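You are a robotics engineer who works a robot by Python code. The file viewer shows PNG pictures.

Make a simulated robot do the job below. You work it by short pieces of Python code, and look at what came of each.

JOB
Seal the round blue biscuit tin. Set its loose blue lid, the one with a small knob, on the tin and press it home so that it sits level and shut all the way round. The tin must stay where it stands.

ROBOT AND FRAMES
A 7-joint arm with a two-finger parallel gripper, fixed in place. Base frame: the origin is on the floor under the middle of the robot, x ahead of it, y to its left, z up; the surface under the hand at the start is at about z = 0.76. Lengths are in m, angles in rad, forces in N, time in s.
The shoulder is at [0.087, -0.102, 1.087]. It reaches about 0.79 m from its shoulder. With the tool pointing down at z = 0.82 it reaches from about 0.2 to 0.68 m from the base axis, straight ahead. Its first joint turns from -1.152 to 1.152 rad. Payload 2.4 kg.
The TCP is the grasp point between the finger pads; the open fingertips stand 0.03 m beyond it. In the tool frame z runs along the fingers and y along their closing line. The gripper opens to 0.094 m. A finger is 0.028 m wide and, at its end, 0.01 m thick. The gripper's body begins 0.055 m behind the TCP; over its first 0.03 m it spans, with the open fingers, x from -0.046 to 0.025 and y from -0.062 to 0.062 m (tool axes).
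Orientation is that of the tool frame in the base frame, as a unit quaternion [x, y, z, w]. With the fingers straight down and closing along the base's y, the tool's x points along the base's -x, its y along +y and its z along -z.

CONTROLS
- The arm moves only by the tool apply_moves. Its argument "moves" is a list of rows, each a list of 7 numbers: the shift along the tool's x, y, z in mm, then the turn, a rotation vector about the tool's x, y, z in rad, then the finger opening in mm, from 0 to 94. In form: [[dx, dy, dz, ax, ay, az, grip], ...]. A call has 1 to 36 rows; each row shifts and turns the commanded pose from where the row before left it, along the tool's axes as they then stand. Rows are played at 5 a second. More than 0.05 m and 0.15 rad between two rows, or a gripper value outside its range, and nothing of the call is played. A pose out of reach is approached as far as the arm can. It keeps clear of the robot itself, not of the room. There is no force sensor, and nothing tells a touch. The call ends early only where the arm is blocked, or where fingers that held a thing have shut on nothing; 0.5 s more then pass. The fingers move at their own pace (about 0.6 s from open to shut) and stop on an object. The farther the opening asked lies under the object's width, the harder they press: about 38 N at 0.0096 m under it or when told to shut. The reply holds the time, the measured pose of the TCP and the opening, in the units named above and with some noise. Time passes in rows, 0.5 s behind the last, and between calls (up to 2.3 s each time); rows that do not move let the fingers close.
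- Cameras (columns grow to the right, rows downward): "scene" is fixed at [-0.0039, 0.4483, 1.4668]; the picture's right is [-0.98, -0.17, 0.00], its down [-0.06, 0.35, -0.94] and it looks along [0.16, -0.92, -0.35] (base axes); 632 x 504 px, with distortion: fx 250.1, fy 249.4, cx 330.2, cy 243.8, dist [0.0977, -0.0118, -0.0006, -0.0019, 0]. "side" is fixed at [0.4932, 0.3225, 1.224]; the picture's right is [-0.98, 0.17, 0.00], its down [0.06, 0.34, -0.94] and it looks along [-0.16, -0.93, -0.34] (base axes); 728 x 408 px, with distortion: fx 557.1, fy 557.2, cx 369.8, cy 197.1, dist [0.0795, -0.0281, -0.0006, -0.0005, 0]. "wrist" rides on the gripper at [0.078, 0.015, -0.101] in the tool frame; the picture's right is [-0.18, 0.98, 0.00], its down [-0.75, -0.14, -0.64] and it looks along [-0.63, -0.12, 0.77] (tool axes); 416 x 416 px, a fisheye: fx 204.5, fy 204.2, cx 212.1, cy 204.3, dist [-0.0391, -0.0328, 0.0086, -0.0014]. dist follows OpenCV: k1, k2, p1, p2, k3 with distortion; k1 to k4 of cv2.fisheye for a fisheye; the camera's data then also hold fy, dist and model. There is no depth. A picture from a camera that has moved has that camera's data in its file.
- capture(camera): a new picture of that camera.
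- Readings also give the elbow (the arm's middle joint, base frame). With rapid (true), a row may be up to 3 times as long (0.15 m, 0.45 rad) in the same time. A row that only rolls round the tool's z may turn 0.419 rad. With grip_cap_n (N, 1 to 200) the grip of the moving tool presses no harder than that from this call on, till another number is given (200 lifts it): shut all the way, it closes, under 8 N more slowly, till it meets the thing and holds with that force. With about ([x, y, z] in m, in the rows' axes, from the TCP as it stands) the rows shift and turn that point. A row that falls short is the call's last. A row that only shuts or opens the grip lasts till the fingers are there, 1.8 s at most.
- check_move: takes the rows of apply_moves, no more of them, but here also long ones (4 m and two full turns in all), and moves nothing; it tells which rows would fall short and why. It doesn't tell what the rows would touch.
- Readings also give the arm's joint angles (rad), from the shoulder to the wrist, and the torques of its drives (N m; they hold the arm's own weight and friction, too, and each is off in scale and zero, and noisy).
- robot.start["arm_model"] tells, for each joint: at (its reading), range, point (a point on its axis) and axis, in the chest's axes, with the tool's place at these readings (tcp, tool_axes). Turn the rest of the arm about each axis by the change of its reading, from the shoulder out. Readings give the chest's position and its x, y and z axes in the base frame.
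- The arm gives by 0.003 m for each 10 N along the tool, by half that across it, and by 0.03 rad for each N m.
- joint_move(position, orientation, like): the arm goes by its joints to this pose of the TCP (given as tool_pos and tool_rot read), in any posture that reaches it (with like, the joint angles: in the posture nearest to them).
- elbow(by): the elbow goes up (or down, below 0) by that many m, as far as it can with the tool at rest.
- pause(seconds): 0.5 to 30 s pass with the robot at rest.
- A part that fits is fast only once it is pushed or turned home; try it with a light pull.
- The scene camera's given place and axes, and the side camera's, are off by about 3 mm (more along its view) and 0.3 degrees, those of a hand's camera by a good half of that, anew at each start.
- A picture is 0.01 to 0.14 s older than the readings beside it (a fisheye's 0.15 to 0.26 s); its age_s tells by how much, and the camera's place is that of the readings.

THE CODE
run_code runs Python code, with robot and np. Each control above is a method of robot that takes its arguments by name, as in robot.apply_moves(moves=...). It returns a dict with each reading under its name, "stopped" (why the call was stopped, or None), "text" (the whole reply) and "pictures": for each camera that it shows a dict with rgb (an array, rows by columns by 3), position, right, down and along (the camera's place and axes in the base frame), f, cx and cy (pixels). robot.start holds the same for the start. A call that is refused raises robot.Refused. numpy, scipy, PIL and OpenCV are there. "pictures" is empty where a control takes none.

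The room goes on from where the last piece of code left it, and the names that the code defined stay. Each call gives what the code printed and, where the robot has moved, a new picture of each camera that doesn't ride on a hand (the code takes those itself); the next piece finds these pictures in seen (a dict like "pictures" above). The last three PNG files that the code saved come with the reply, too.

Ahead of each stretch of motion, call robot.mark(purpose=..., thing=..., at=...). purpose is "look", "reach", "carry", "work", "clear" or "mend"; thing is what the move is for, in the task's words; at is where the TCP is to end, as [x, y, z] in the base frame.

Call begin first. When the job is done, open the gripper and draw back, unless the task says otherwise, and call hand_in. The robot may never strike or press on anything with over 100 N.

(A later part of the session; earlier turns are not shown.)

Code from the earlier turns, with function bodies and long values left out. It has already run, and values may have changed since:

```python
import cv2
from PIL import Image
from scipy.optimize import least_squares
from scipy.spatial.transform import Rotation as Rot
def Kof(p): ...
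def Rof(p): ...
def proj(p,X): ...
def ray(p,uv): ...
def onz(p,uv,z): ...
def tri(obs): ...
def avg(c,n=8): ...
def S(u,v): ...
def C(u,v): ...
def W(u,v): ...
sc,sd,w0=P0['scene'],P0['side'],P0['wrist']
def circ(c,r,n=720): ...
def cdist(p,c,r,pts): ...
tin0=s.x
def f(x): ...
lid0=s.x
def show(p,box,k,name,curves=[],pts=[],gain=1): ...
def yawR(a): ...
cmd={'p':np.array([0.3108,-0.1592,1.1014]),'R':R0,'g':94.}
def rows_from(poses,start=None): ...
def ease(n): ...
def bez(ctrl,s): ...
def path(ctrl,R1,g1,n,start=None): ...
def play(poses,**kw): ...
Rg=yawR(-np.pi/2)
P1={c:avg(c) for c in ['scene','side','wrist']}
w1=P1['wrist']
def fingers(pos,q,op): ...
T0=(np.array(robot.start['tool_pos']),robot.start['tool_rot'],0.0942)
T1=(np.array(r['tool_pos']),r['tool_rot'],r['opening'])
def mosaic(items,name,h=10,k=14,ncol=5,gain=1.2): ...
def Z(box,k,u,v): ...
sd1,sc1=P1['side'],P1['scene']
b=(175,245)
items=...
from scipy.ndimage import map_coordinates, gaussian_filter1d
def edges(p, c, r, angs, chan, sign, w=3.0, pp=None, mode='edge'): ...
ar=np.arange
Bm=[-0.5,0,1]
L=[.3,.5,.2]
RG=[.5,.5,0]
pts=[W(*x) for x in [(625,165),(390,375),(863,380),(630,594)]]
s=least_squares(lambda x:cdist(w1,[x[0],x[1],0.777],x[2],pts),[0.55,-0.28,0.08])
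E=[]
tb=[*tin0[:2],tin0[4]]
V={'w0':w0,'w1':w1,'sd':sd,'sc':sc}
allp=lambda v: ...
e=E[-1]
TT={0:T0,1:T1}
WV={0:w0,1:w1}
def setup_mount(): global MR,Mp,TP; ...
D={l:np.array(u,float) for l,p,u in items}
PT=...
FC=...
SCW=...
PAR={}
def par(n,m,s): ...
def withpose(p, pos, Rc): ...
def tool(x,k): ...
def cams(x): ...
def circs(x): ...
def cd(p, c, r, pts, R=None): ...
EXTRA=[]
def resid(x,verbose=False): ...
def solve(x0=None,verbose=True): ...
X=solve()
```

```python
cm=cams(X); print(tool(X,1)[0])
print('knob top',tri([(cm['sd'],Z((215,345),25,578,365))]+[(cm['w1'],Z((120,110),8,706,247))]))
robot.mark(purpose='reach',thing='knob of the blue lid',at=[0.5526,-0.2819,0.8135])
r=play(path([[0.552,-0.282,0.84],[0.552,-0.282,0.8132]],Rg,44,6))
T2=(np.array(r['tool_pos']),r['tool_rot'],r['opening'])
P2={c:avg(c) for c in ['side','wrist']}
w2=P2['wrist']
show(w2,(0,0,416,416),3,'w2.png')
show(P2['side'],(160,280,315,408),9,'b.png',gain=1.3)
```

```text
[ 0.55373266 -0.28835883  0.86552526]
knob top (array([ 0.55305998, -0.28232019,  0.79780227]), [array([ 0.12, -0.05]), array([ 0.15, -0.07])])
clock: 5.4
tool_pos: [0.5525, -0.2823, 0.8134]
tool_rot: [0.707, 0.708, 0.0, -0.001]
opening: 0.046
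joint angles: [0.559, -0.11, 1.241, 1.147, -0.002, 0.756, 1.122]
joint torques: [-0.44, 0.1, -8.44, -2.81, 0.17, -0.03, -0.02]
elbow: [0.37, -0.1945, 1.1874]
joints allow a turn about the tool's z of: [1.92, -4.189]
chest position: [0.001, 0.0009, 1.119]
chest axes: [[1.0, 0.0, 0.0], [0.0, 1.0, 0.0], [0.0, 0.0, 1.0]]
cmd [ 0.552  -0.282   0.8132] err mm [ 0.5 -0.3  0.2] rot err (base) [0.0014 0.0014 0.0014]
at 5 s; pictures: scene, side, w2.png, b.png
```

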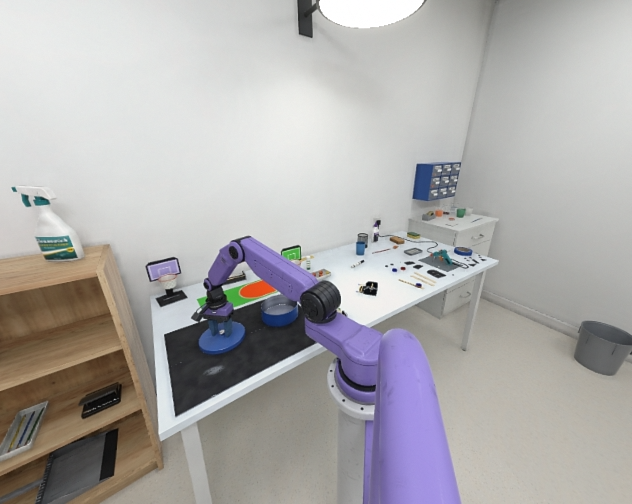

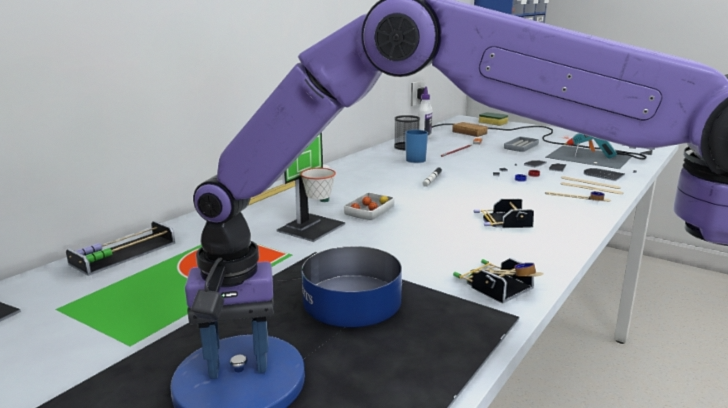

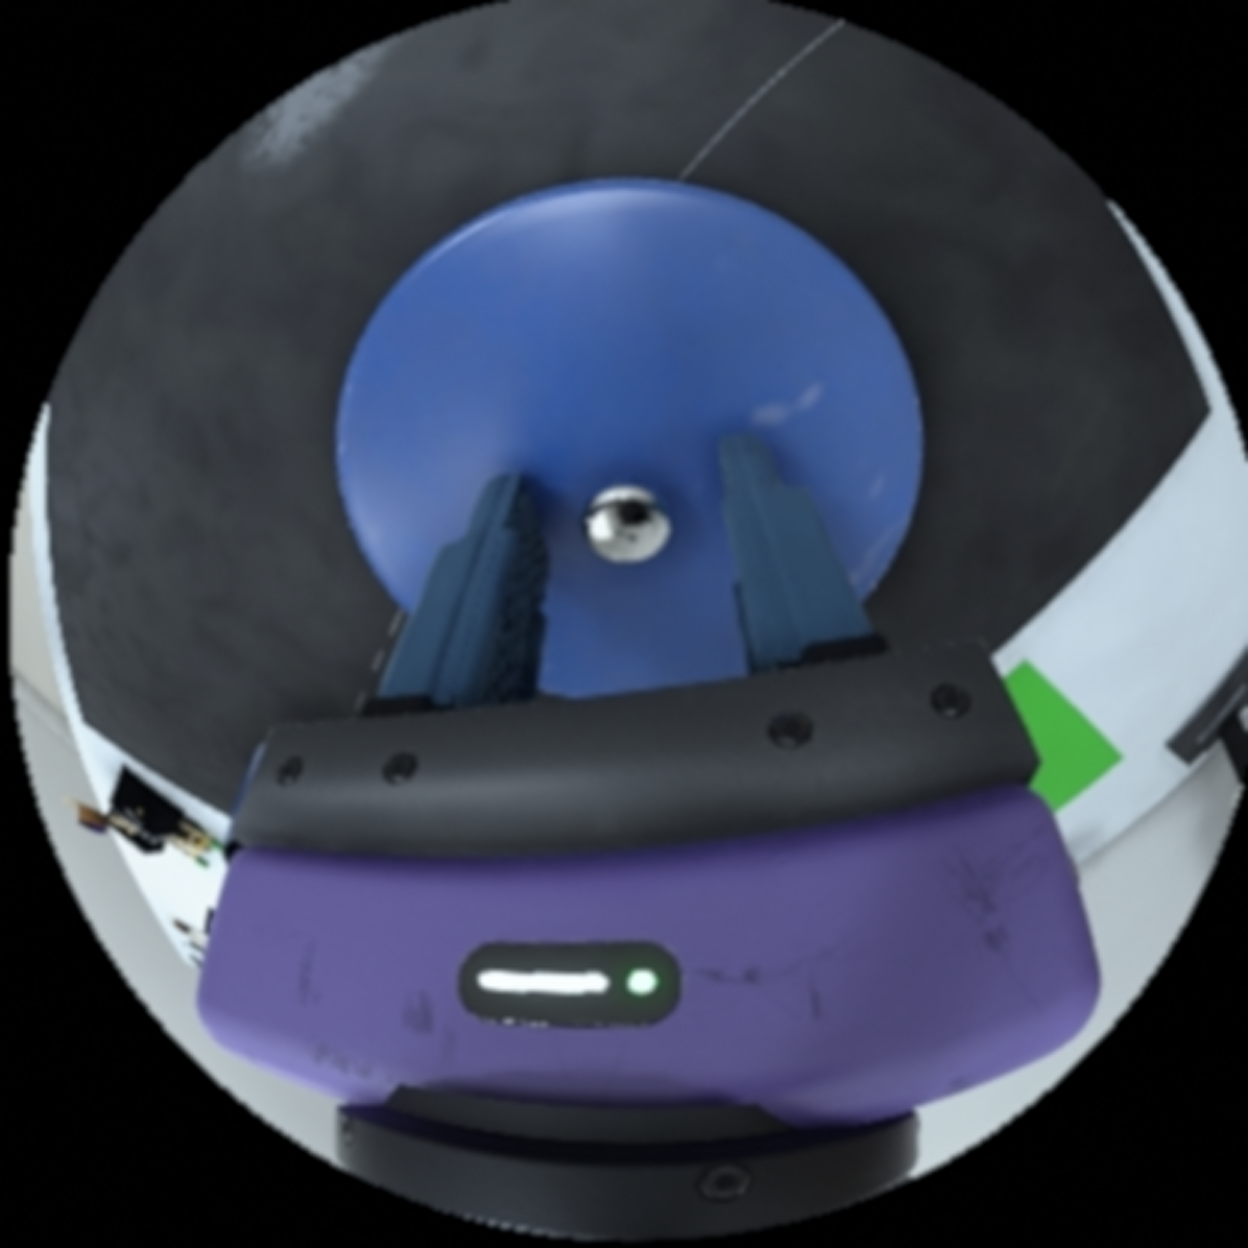

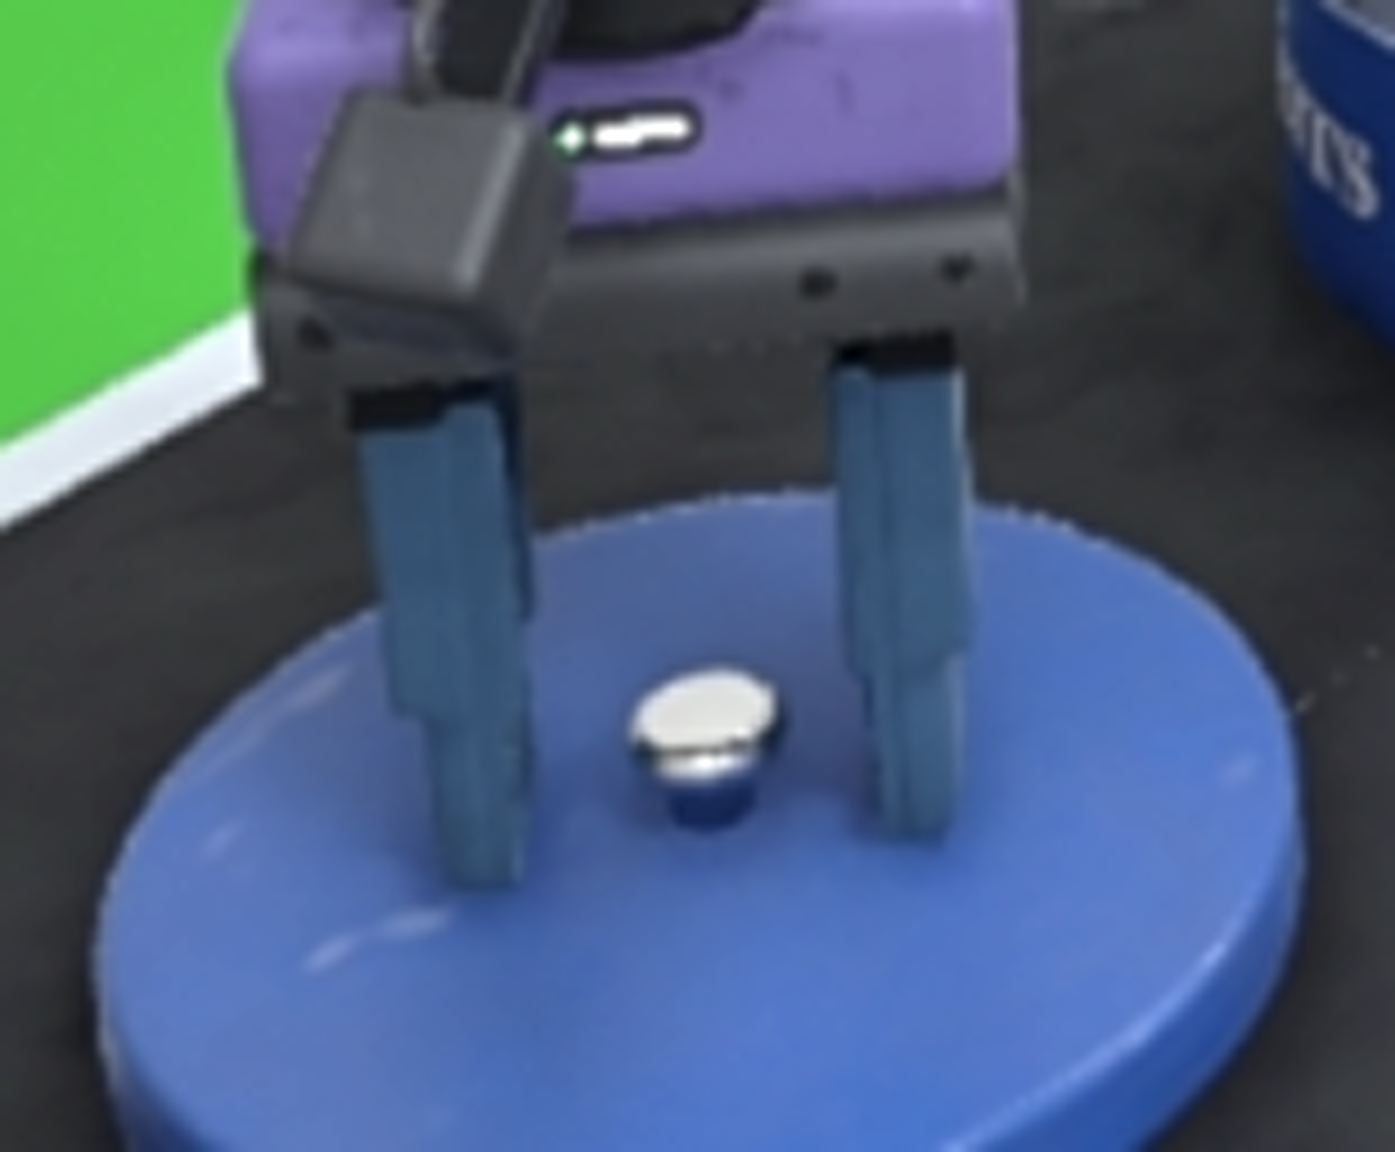

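```python
def addstop(k,T,w):
    TT[k]=T; WV[k]=w; V['w%d'%k]=w; setup_mount(); par('t%d'%k,np.zeros(6),np.array([.0004]*3+[.0015]*3)); X['t%d'%k]=np.zeros(6)
addstop(2,T2,w2)
cm=cams(X); cs=circs(X)
E.append(('w2','lt',edges(w2,*cs['lt'],ar(-35,200,6),Bm,-1,pp=cm['w2'])))
PT+=[('w2','matFL',W(1212,409)),('w2','matNR',W(84,721)),('w2','gr1',W(1025,659)),('w2','gr2',W(1123,758))]
b2=(160,280)
SCW+=[('sd',2,'b',1,Z(b2,9,314,335)),('sd',2,'a',-1,Z(b2,9,816,282)),('sd',2,'b',-1,Z(b2,9,957,267))]
FC+=[('sd',2,1,1,Z(b2,9,521,884)),('sd',2,1,-1,Z(b2,9,878,841))]
X=solve(X,False)
p,R=tool(X,2); print('tool',p,'lid top centre in tool',R.inv().apply([*X['lid'],X['zm'][0]+X['lh'][0]]-p))
```

```text
[[ 0.0768  0.0133 -0.1019]
 [ 0.0762  0.0135 -0.1012]
 [ 0.0778  0.015  -0.101 ]]
cost 99.70456747727745
sd [-1.1 -1.3 -2.8 -2.3  1.9  0.5] +- [1.3 1.  1.2 1.4 2.  1.2]
sc [-1.7 -0.8 -1.6 -1.7  1.4 -1.4] +- [2.5 2.4 3.1 2.2 2.2 2. ]
wm [ 1.6  3.   0.6 -4.4  6.1 -0.2] +- [0.2 0.4 0.6 1.9 1.6 1.4]
t0 [-0.2 -0.1 -0.2  2.7  3.3 -1.4] +- [0.4 0.4 0.4 1.6 1.9 1.4]
t1 [-0.1  0.1 -0.5 -1.9  0.2  4.3] +- [0.3 0.3 0.4 1.6 1.2 1.8]
lid [ 552.3 -282.1] +- [0.3 0.5]
tin [ 384.7 -452.2] +- [0.6 0.8]
zm [763.6] +- [0.8]
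zt [3.6] +- [1.]
lh [16.7] +- [0.8]
th [59.5] +- [0.5]
lr [79.6] +- [0.3]
tr [78.3] +- [0.2]
lbev [0.5] +- [0.5]
tbev [2.2] +- [0.6]
wall [1.5] +- [0.5]
gr2 [ 838.7 -519.3] +- [1.5 2. ]
matNR [ 142.  -362.5] +- [1.1 1.1]
gr3 [ 469.8 -645.7] +- [1.1 2.4]
matFL [ 792.5 -271.3] +- [1.3 0.9]
gr1 [ 705.5 -394.2] +- [0.9 1.4]
matFR [ 427.6 -640.8] +- [1.1 2. ]
fing [13.7  0.8 29.9] +- [0.2 0.2 0.3]
scr [ 24.3  21.8  39.8 -64.5] +- [0.5 0.1 0.2 0.6]
t2 [ 0.2 -0.   0.8 -1.2  1.6 -1.2] +- [0.3 0.3 0.4 1.5 1.3 1.4]
tool [ 0.55319275 -0.28201718  0.81408046] lid top centre in tool [-4.14964513e-05 -7.62609820e-04  3.37661431e-02]
at 5 s; pictures: none, as the robot has not moved
```

```python
r=play([(cmd['p'].copy(),Rg,0)])
if 0.013<r['opening']<0.024:
    robot.mark(purpose='carry',thing='blue lid onto the biscuit tin',at=[0.3847,-0.4522,0.872])
    po=path([[0.552,-0.282,0.90],[0.545,-0.289,0.95],[0.385,-0.456,0.94],[0.385,-0.456,0.886]],Rg,0,16)
    print(np.round([q[0] for q in po],3))
    r=play(po)
    T3=(np.array(r['tool_pos']),r['tool_rot'],r['opening'])
    P3={c:avg(c) for c in ['scene','side','wrist']}
    w3=P3['wrist']
    show(w3,(0,0,416,416),3,'w3.png')
    show(P3['side'],(280,170,425,340),8,'b.png',gain=1.3)
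```

```text
clock: 6.5
tool_pos: [0.5523, -0.2826, 0.8135]
tool_rot: [0.707, 0.708, -0.001, -0.002]
opening: 0.0191
joint angles: [0.559, -0.11, 1.243, 1.141, -0.003, 0.761, 1.122]
joint torques: [-0.58, 0.02, -8.47, -3.09, 0.2, 0.01, -0.02]
elbow: [0.37, -0.1945, 1.1874]
joints allow a turn about the tool's z of: [1.92, -4.189]
chest position: [0.001, 0.0009, 1.119]
chest axes: [[1.0, 0.0, 0.0], [0.0, 1.0, 0.0], [0.0, 0.0, 1.0]]
cmd [ 0.552  -0.282   0.8132] err mm [ 0.3 -0.6  0.3] rot err (base) [0.0014 0.0042 0.0014]
[[ 0.552 -0.282  0.817]
 [ 0.552 -0.282  0.828]
 [ 0.551 -0.283  0.843]
 [ 0.549 -0.285  0.862]
 [ 0.544 -0.291  0.881]
 [ 0.534 -0.301  0.898]
 [ 0.518 -0.317  0.913]
 [ 0.497 -0.339  0.922]
 [ 0.472 -0.365  0.927]
 [ 0.446 -0.392  0.926]
 [ 0.422 -0.417  0.921]
 [ 0.404 -0.436  0.913]
 [ 0.392 -0.448  0.904]
 [ 0.387 -0.454  0.895]
 [ 0.385 -0.456  0.888]
 [ 0.385 -0.456  0.886]]
clock: 10.1
tool_pos: [0.3852, -0.4574, 0.8859]
tool_rot: [0.707, 0.708, 0.0, -0.001]
opening: 0.0191
joint angles: [0.897, -0.035, 0.986, 1.386, -0.005, 0.771, 0.71]
joint torques: [-0.1, 0.26, -8.02, -3.77, 0.07, -0.04, -0.06]
elbow: [0.2489, -0.3009, 1.2567]
joints allow a turn about the tool's z of: [2.443, -3.665]
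chest position: [0.001, 0.0009, 1.119]
chest axes: [[1.0, 0.0, 0.0], [0.0, 1.0, 0.0], [0.0, 0.0, 1.0]]
cmd [ 0.385 -0.456  0.886] err mm [ 0.2 -1.4 -0.1] rot err (base) [0.0014 0.0014 0.0014]
at 10 s; pictures: scene, side, w3.png, b.png
```

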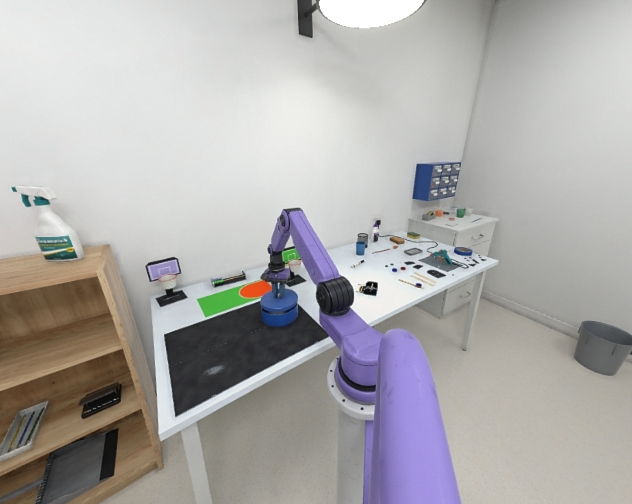

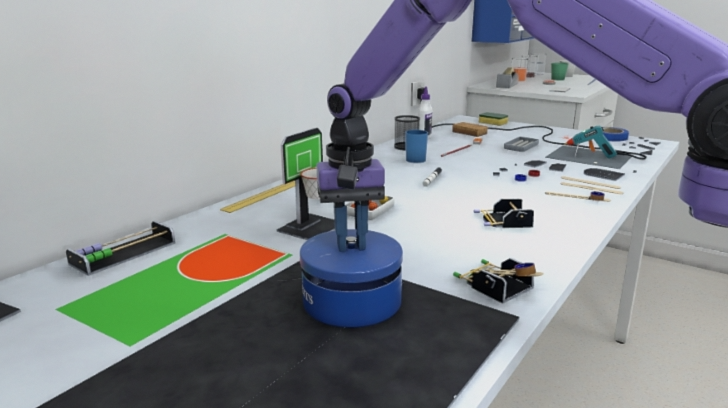

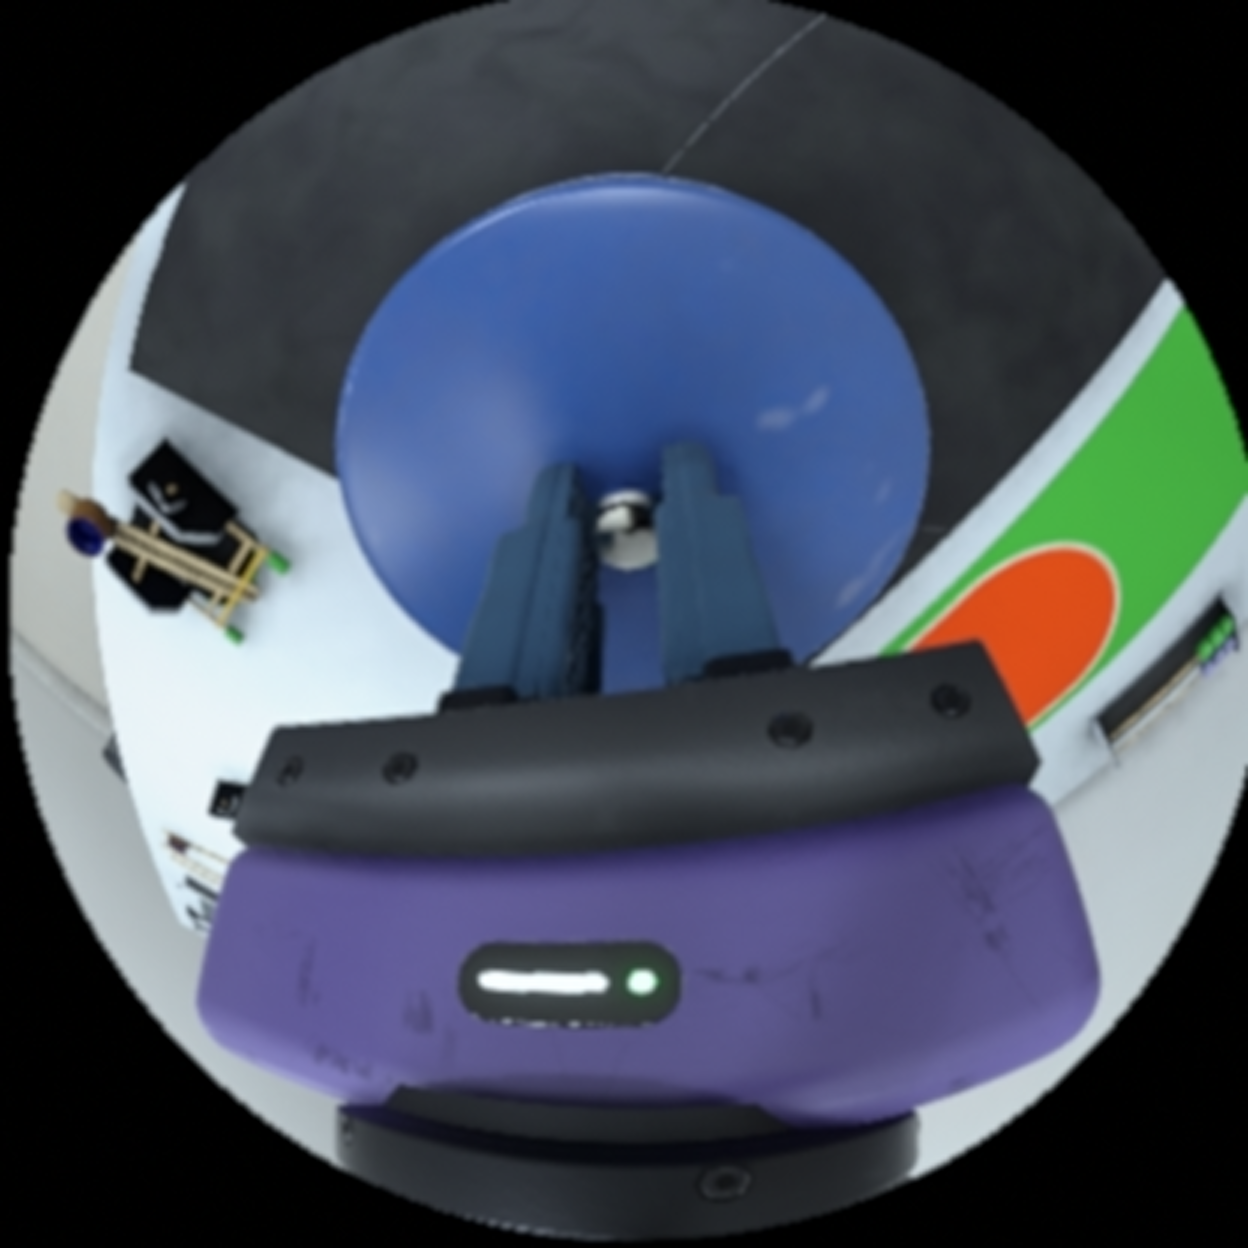

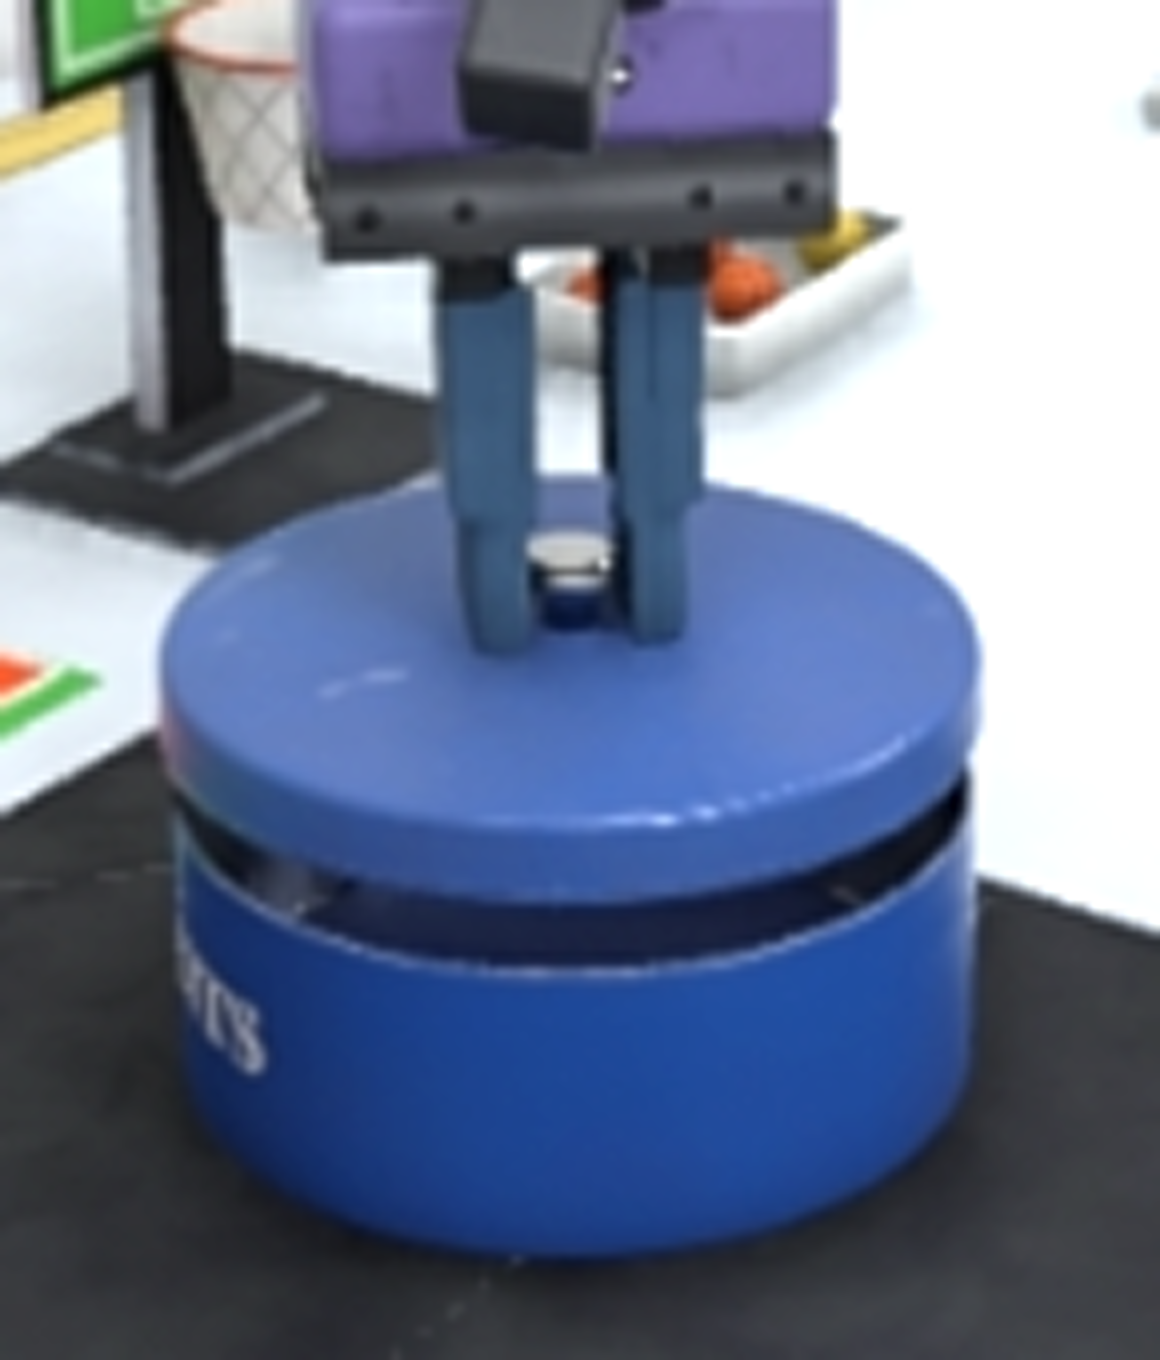

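```python
addstop(3,T3,w3)
b3=(280,170)
SCW+=[('sd',3,'b',1,Z(b3,8,367,218)),('sd',3,'a',1,Z(b3,8,464,211)),('sd',3,'a',-1,Z(b3,8,701,196)),('sd',3,'b',-1,Z(b3,8,795,191))]
PT+=[('w3','matNR',W(129,369))]
cm=cams(X); cs=circs(X)
p,R=tool(X,3); ct=p+R.apply([0,0,0.033]); cb=ct-[0,0,0.0162]
sd3,sc3=P3['side'],P3['scene']
H=[('w3','t',edges(w3,ct,.0796,np.r_[ar(-30,55,5),ar(110,175,5)],Bm,-1,4,pp=cm['w3'])),
('w3','t',edges(w3,ct,.0796,ar(190,226,5),RG,1,4,pp=cm['w3'])),
('sd','t',edges(sd3,ct,.0796,ar(-185,-122,6),RG,1,3,pp=cm['sd'])),
('sd','t',edges(sd3,ct,.0796,ar(-35,-8,6),RG,1,3,pp=cm['sd'])),
('sd','t',edges(sd3,ct,.0796,ar(-65,-42,6),Bm,-1,3,pp=cm['sd'])),
('sd','b',edges(sd3,cb,.0796,np.r_[ar(10,28,6),ar(48,160,6)],Bm,-1,3,pp=cm['sd'])),
('sc','b',edges(sc3,cb,.0796,ar(50,185,10),Bm,-1,1.5,pp=cm['sc']))]
hp=lambda v:np.concatenate([e[2] for e in H if e[0]==v])
show(sd3,(290,220,415,300),12,'a.png',pts=hp('sd'))
show(w3,(100,45,320,235),6,'b.png',pts=hp('w3'))
show(w3,(165,48,255,80),16,'c.png',[circ(*cs['tr'],180)][:0],gain=1.5)
```

```text
[[ 0.0768  0.0133 -0.1019]
 [ 0.0762  0.0135 -0.1012]
 [ 0.0778  0.015  -0.101 ]
 [ 0.078   0.0152 -0.1006]]
at 10 s; pictures: a.png, b.png, c.png
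```

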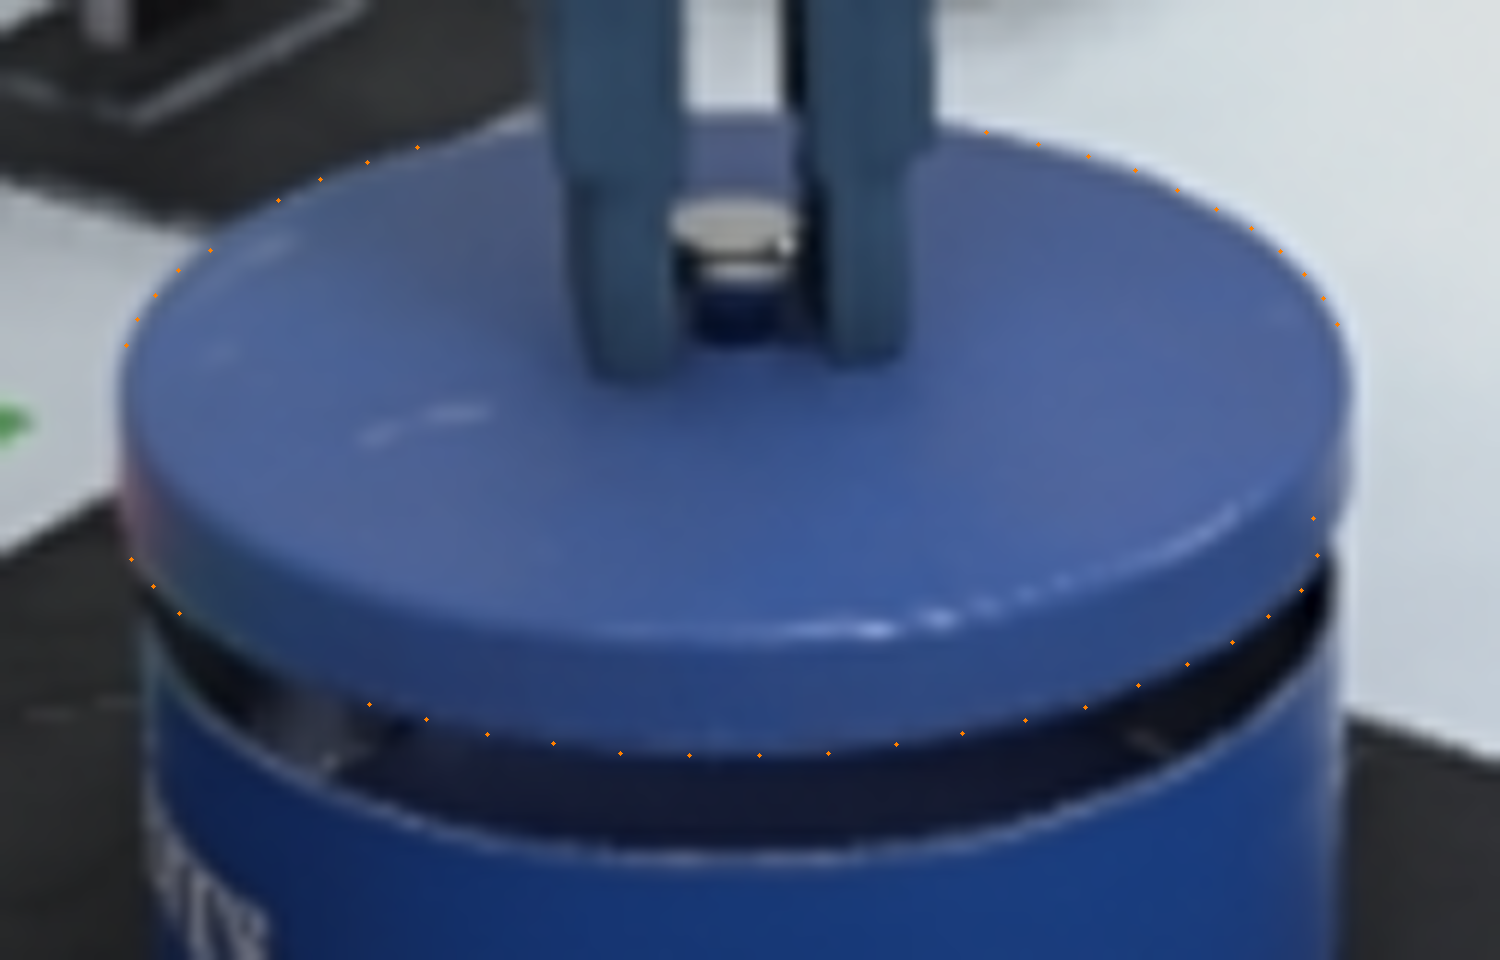

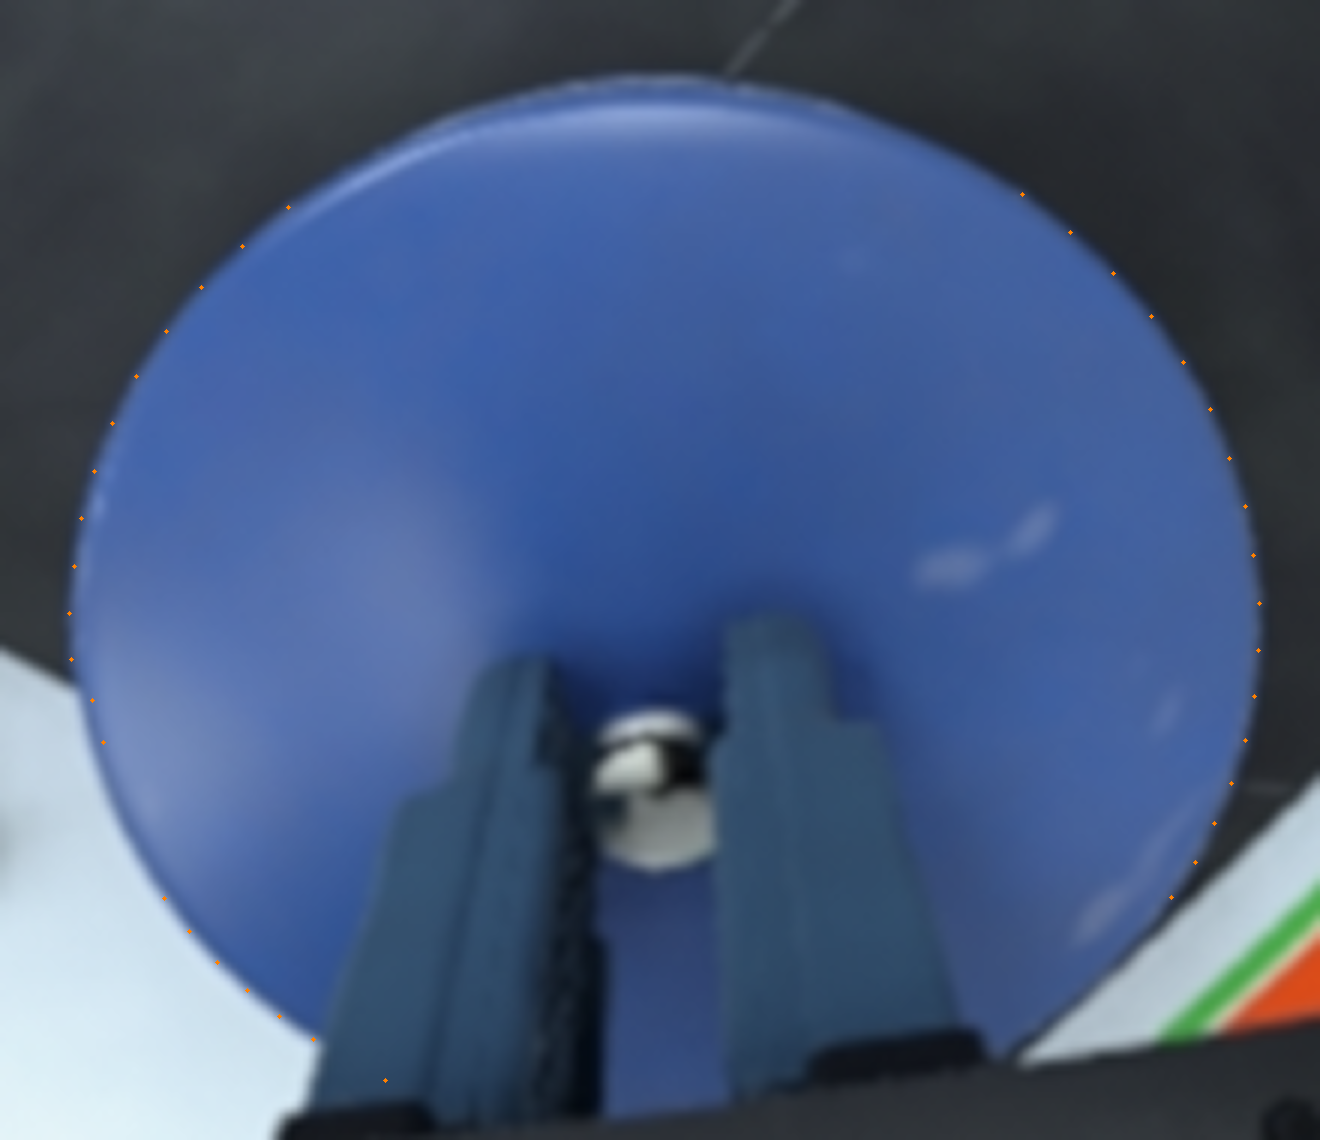

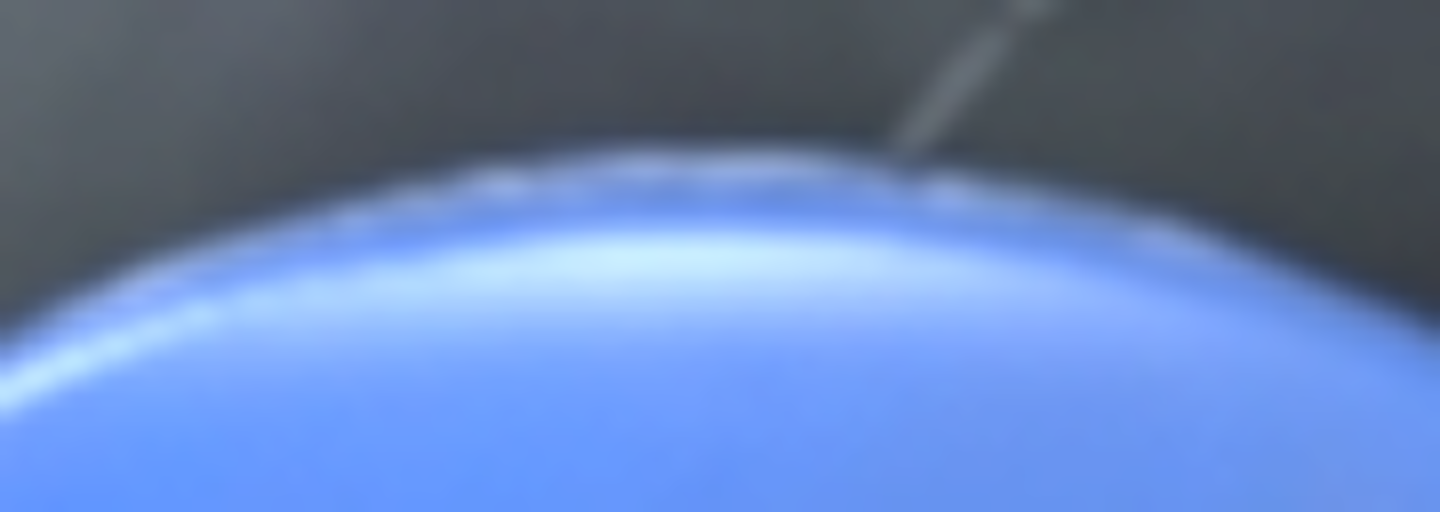

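```python
H[0]=(H[0][0],H[0][1],H[0][2][:-2]); H[1]=(H[1][0],H[1][1],H[1][2][:-2]); H[5]=(H[5][0],H[5][1],H[5][2][1:-2])
rp=np.array([Z((165,48),16,u,v) for u,v in [(150,272),(340,213),(500,180),(660,163),(790,163),(950,184),(1160,226)]])
E.append(('w3','trm',rp))
par('held',[*ct,0,0],np.array([.01,.01,.01,.05,.05]))
def heldres(x,cm,add):
    h=x['held']; R=Rot.from_rotvec([h[3],h[4],0])
    for v,o,pts in H:
        c=h[:3]+R.apply([0,0,-x['lbev'][0] if o=='t' else -x['lh'][0]])
        add(('held',v,o),cd(cm[v],c,x['lr'][0],pts,R),0.2*np.sqrt(max(1,len(pts)/4)))
EXTRA[:]=[heldres]
X=solve(X,True)
p,R=tool(X,3); print('tool',p,'lid in tool',R.inv().apply(X['held'][:3]-p))
```

```text
('w1', 'lt') n 49 mean 0.00 sd 0.13
('w0', 'lt') n 15 mean -0.02 sd 0.15
('w0', 'lb') n 12 mean 0.12 sd 0.53
('sd', 'lt') n 30 mean -0.25 sd 0.20
('sd', 'lb') n 6 mean -0.10 sd 0.24
('sc', 'lt') n 17 mean -0.02 sd 0.14
('sc', 'lb') n 12 mean 0.25 sd 0.74
('sd', 'tri') n 21 mean 0.17 sd 0.20
('sd', 'tr') n 15 mean 0.09 sd 0.28
('sd', 'trm') n 13 mean -0.03 sd 0.14
('sd', 'tb') n 18 mean 0.12 sd 0.10
('sc', 'tr') n 9 mean -0.13 sd 0.09
('sc', 'tb') n 14 mean 0.02 sd 0.06
('w0', 'tr') n 26 mean -0.22 sd 0.21
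('w0', 'tb') n 14 mean -0.02 sd 0.08
('w1', 'tb') n 6 mean -0.08 sd 0.05
('w2', 'lt') n 40 mean 0.13 sd 0.29
('w3', 'trm') n 7 mean -0.01 sd 0.16
('w1', 'matFL') [ 0.1  -0.51]
('sc', 'matFL') [ 0.4  -0.29]
('w1', 'matNR') [-0.27  0.47]
('sd', 'matNR') [-0.92 -0.19]
('w0', 'matNR') [-0.23 -0.3 ]
('w1', 'gr1') [ 0.33 -0.  ]
('sd', 'gr1') [ 0.33 -0.12]
('sc', 'gr1') [0.12 0.11]
('w1', 'gr2') [0.13 0.01]
('sd', 'gr2') [ 0.08 -0.14]
('sc', 'gr2') [ 0.23 -0.05]
('sd', 'gr3') [ 0.18 -0.44]
('sc', 'gr3') [-0.13  0.48]
('w0', 'gr3') [0.27 0.26]
('sc', 'matFR') [0.07 0.14]
('sd', 'matFR') [0.02 0.44]
('w0', 'matFR') [-0.52  0.3 ]
('w2', 'matFL') [0.19 0.26]
('w2', 'matNR') [-0.86  0.14]
('w2', 'gr1') [ 0.16 -0.08]
('w2', 'gr2') [ 0.14 -0.21]
('w3', 'matNR') [-0.93 -0.29]
('w1', 1, 1, -1) [ 0.24 -0.47]
('w1', 1, -1, -1) [0.52 0.14]
('w1', 1, 1, 1) [0.13 0.41]
('w0', 0, 1, -1) [-0.61  0.11]
('w0', 0, -1, -1) [0.7  0.44]
('w0', 0, 1, 1) [-0.78  0.13]
('sd', 0, -1, -1) [0.24 0.42]
('sd', 0, 1, -1) [0.31 0.31]
('sd', 1, 1, 1) [-0.69 -0.45]
('sd', 1, -1, 1) [-1.01  0.47]
('sd', 1, 1, -1) [-0.12 -0.29]
('sd', 2, 1, 1) [-0.09 -0.2 ]
('sd', 2, 1, -1) [ 0.39 -0.31]
('w1', 1, 'b', -1) [-0.05 -0.2 ]
('w1', 1, 'a', -1) [ 0.06 -0.17]
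('w1', 1, 'a', 1) [ 0.04 -0.25]
('w1', 1, 'b', 1) [-0.1   0.11]
('sd', 1, 'b', 1) [-0.2  -0.34]
('sd', 1, 'a', -1) [-0.15 -0.13]
('sd', 1, 'b', -1) [ 0.08 -0.51]
('sd', 2, 'b', 1) [ 0.38 -0.71]
('sd', 2, 'a', -1) [ 0.07 -0.39]
('sd', 2, 'b', -1) [ 0.13 -0.29]
('sd', 3, 'b', 1) [-0.14  0.02]
('sd', 3, 'a', 1) [0.04 0.14]
('sd', 3, 'a', -1) [-0.05  0.2 ]
('sd', 3, 'b', -1) [0.19 0.09]
('held', 'w3', 't') n 28 mean -0.04 sd 0.13
('held', 'w3', 't') n 5 mean -0.03 sd 0.06
('held', 'sd', 't') n 11 mean 0.15 sd 0.11
('held', 'sd', 't') n 5 mean 0.33 sd 0.21
('held', 'sd', 't') n 4 mean -0.20 sd 0.10
('held', 'sd', 'b') n 19 mean -0.02 sd 0.24
('held', 'sc', 'b') n 13 mean 0.06 sd 0.15
cost 122.0263550717591
sd [-0.5 -1.  -2.4 -1.4  0.6 -0.8] +- [1.2 1.  1.1 1.3 1.6 1.1]
sc [-1.6 -0.8 -0.8 -1.3  1.  -2.2] +- [2.4 2.4 2.9 2.2 2.2 1.9]
wm [ 1.3  3.4  1.  -3.2  6.  -1.2] +- [0.2 0.4 0.6 1.8 1.5 1.3]
t0 [-0.1 -0.1 -0.1  2.2  3.2 -0.9] +- [0.4 0.4 0.4 1.4 1.8 1.3]
t1 [ 0.   0.1 -0.5 -2.8  0.5  5.5] +- [0.3 0.3 0.3 1.8 1.1 1.7]
lid [ 552.1 -282.2] +- [0.3 0.5]
tin [ 385.  -452.6] +- [0.4 0.5]
zm [763.8] +- [0.7]
zt [3.9] +- [1.]
lh [16.8] +- [0.8]
th [59.7] +- [0.4]
lr [79.4] +- [0.2]
tr [78.3] +- [0.2]
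lbev [0.5] +- [0.5]
tbev [2.4] +- [0.5]
wall [1.4] +- [0.4]
gr2 [ 838.9 -519.2] +- [1.4 2. ]
matNR [ 142.4 -364. ] +- [1.  0.8]
gr3 [ 470.4 -646.9] +- [1.  2.3]
matFL [ 791.7 -271.1] +- [1.2 0.8]
gr1 [ 705.4 -394.2] +- [0.9 1.4]
matFR [ 428.2 -641.7] +- [0.9 1.9]
fing [13.7  0.8 29.9] +- [0.2 0.2 0.3]
scr [ 24.2  21.8  39.6 -64.4] +- [0.5 0.1 0.2 0.5]
t2 [ 0.3 -0.1  0.9 -1.7  1.8 -0.6] +- [0.3 0.3 0.4 1.6 1.3 1.3]
t3 [-0.3  0.2 -0.2  1.1  0.6 -0.5] +- [0.3 0.4 0.3 1.5 1.3 1.5]
held [ 385.2 -456.8  853.4    4.9   -8.1] +- [0.4 0.5 0.9 3.9 2.6]
tool [ 0.38534016 -0.45689832  0.88550237] lid in tool [ 8.56971706e-05 -2.16061162e-05  3.20965579e-02]
at 10 s; pictures: none, as the robot has not moved
```

```python
Rp=Rot.from_rotvec([-0.003,0.005,0])*Rg
robot.mark(purpose='carry',thing='blue lid onto the biscuit tin',at=[0.385,-0.4525,0.8745])
r=play(path([[0.3849,-0.452,0.881],[0.3849,-0.452,0.8748]],Rp,0,4))
T4=(np.array(r['tool_pos']),r['tool_rot'],r['opening'])
P4={c:avg(c) for c in ['scene','side','wrist']}
w4=P4['wrist']
show(w4,(100,45,320,235),6,'a.png')
show(P4['side'],(290,215,415,335),11,'b.png',gain=1.3)
# camera motion from features on the table
def relpose(wa,wb,ca,zp):
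    ga=cv2.cvtColor(wa['rgb'],cv2.COLOR_RGB2GRAY); gb=cv2.cvtColor(wb['rgb'],cv2.COLOR_RGB2GRAY)
    m=np.zeros_like(ga); cv2.circle(m,(212,204),195,255,-1); cv2.ellipse(m,(211,148),(110,102),0,0,360,0,-1); m[205:,55:355]=0; m[255:]=0
    f=cv2.goodFeaturesToTrack(ga,60,0.02,5,mask=m); g,st,_=cv2.calcOpticalFlowPyrLK(ga,gb,f,None,winSize=(11,11))
    return f[st[:,0]==1,0],g[st[:,0]==1,0]
```

```text
clock: 11.1
tool_pos: [0.3838, -0.4528, 0.8754]
tool_rot: [0.707, 0.708, 0.0, -0.001]
opening: 0.0191
joint angles: [0.892, -0.035, 1.004, 1.4, -0.005, 0.74, 0.716]
joint torques: [-0.35, 0.32, -8.13, -3.63, 0.11, 0.04, -0.05]
elbow: [0.2548, -0.2985, 1.2538]
joints allow a turn about the tool's z of: [2.269, -3.665]
chest position: [0.001, 0.0009, 1.119]
chest axes: [[1.0, 0.0, 0.0], [0.0, 1.0, 0.0], [0.0, 0.0, 1.0]]
cmd [ 0.3849 -0.452   0.8748] err mm [-1.1 -0.8  0.6] rot err (base) [ 0.0044 -0.0036  0.0014]
at 11 s; pictures: scene, side, a.png, b.png
```

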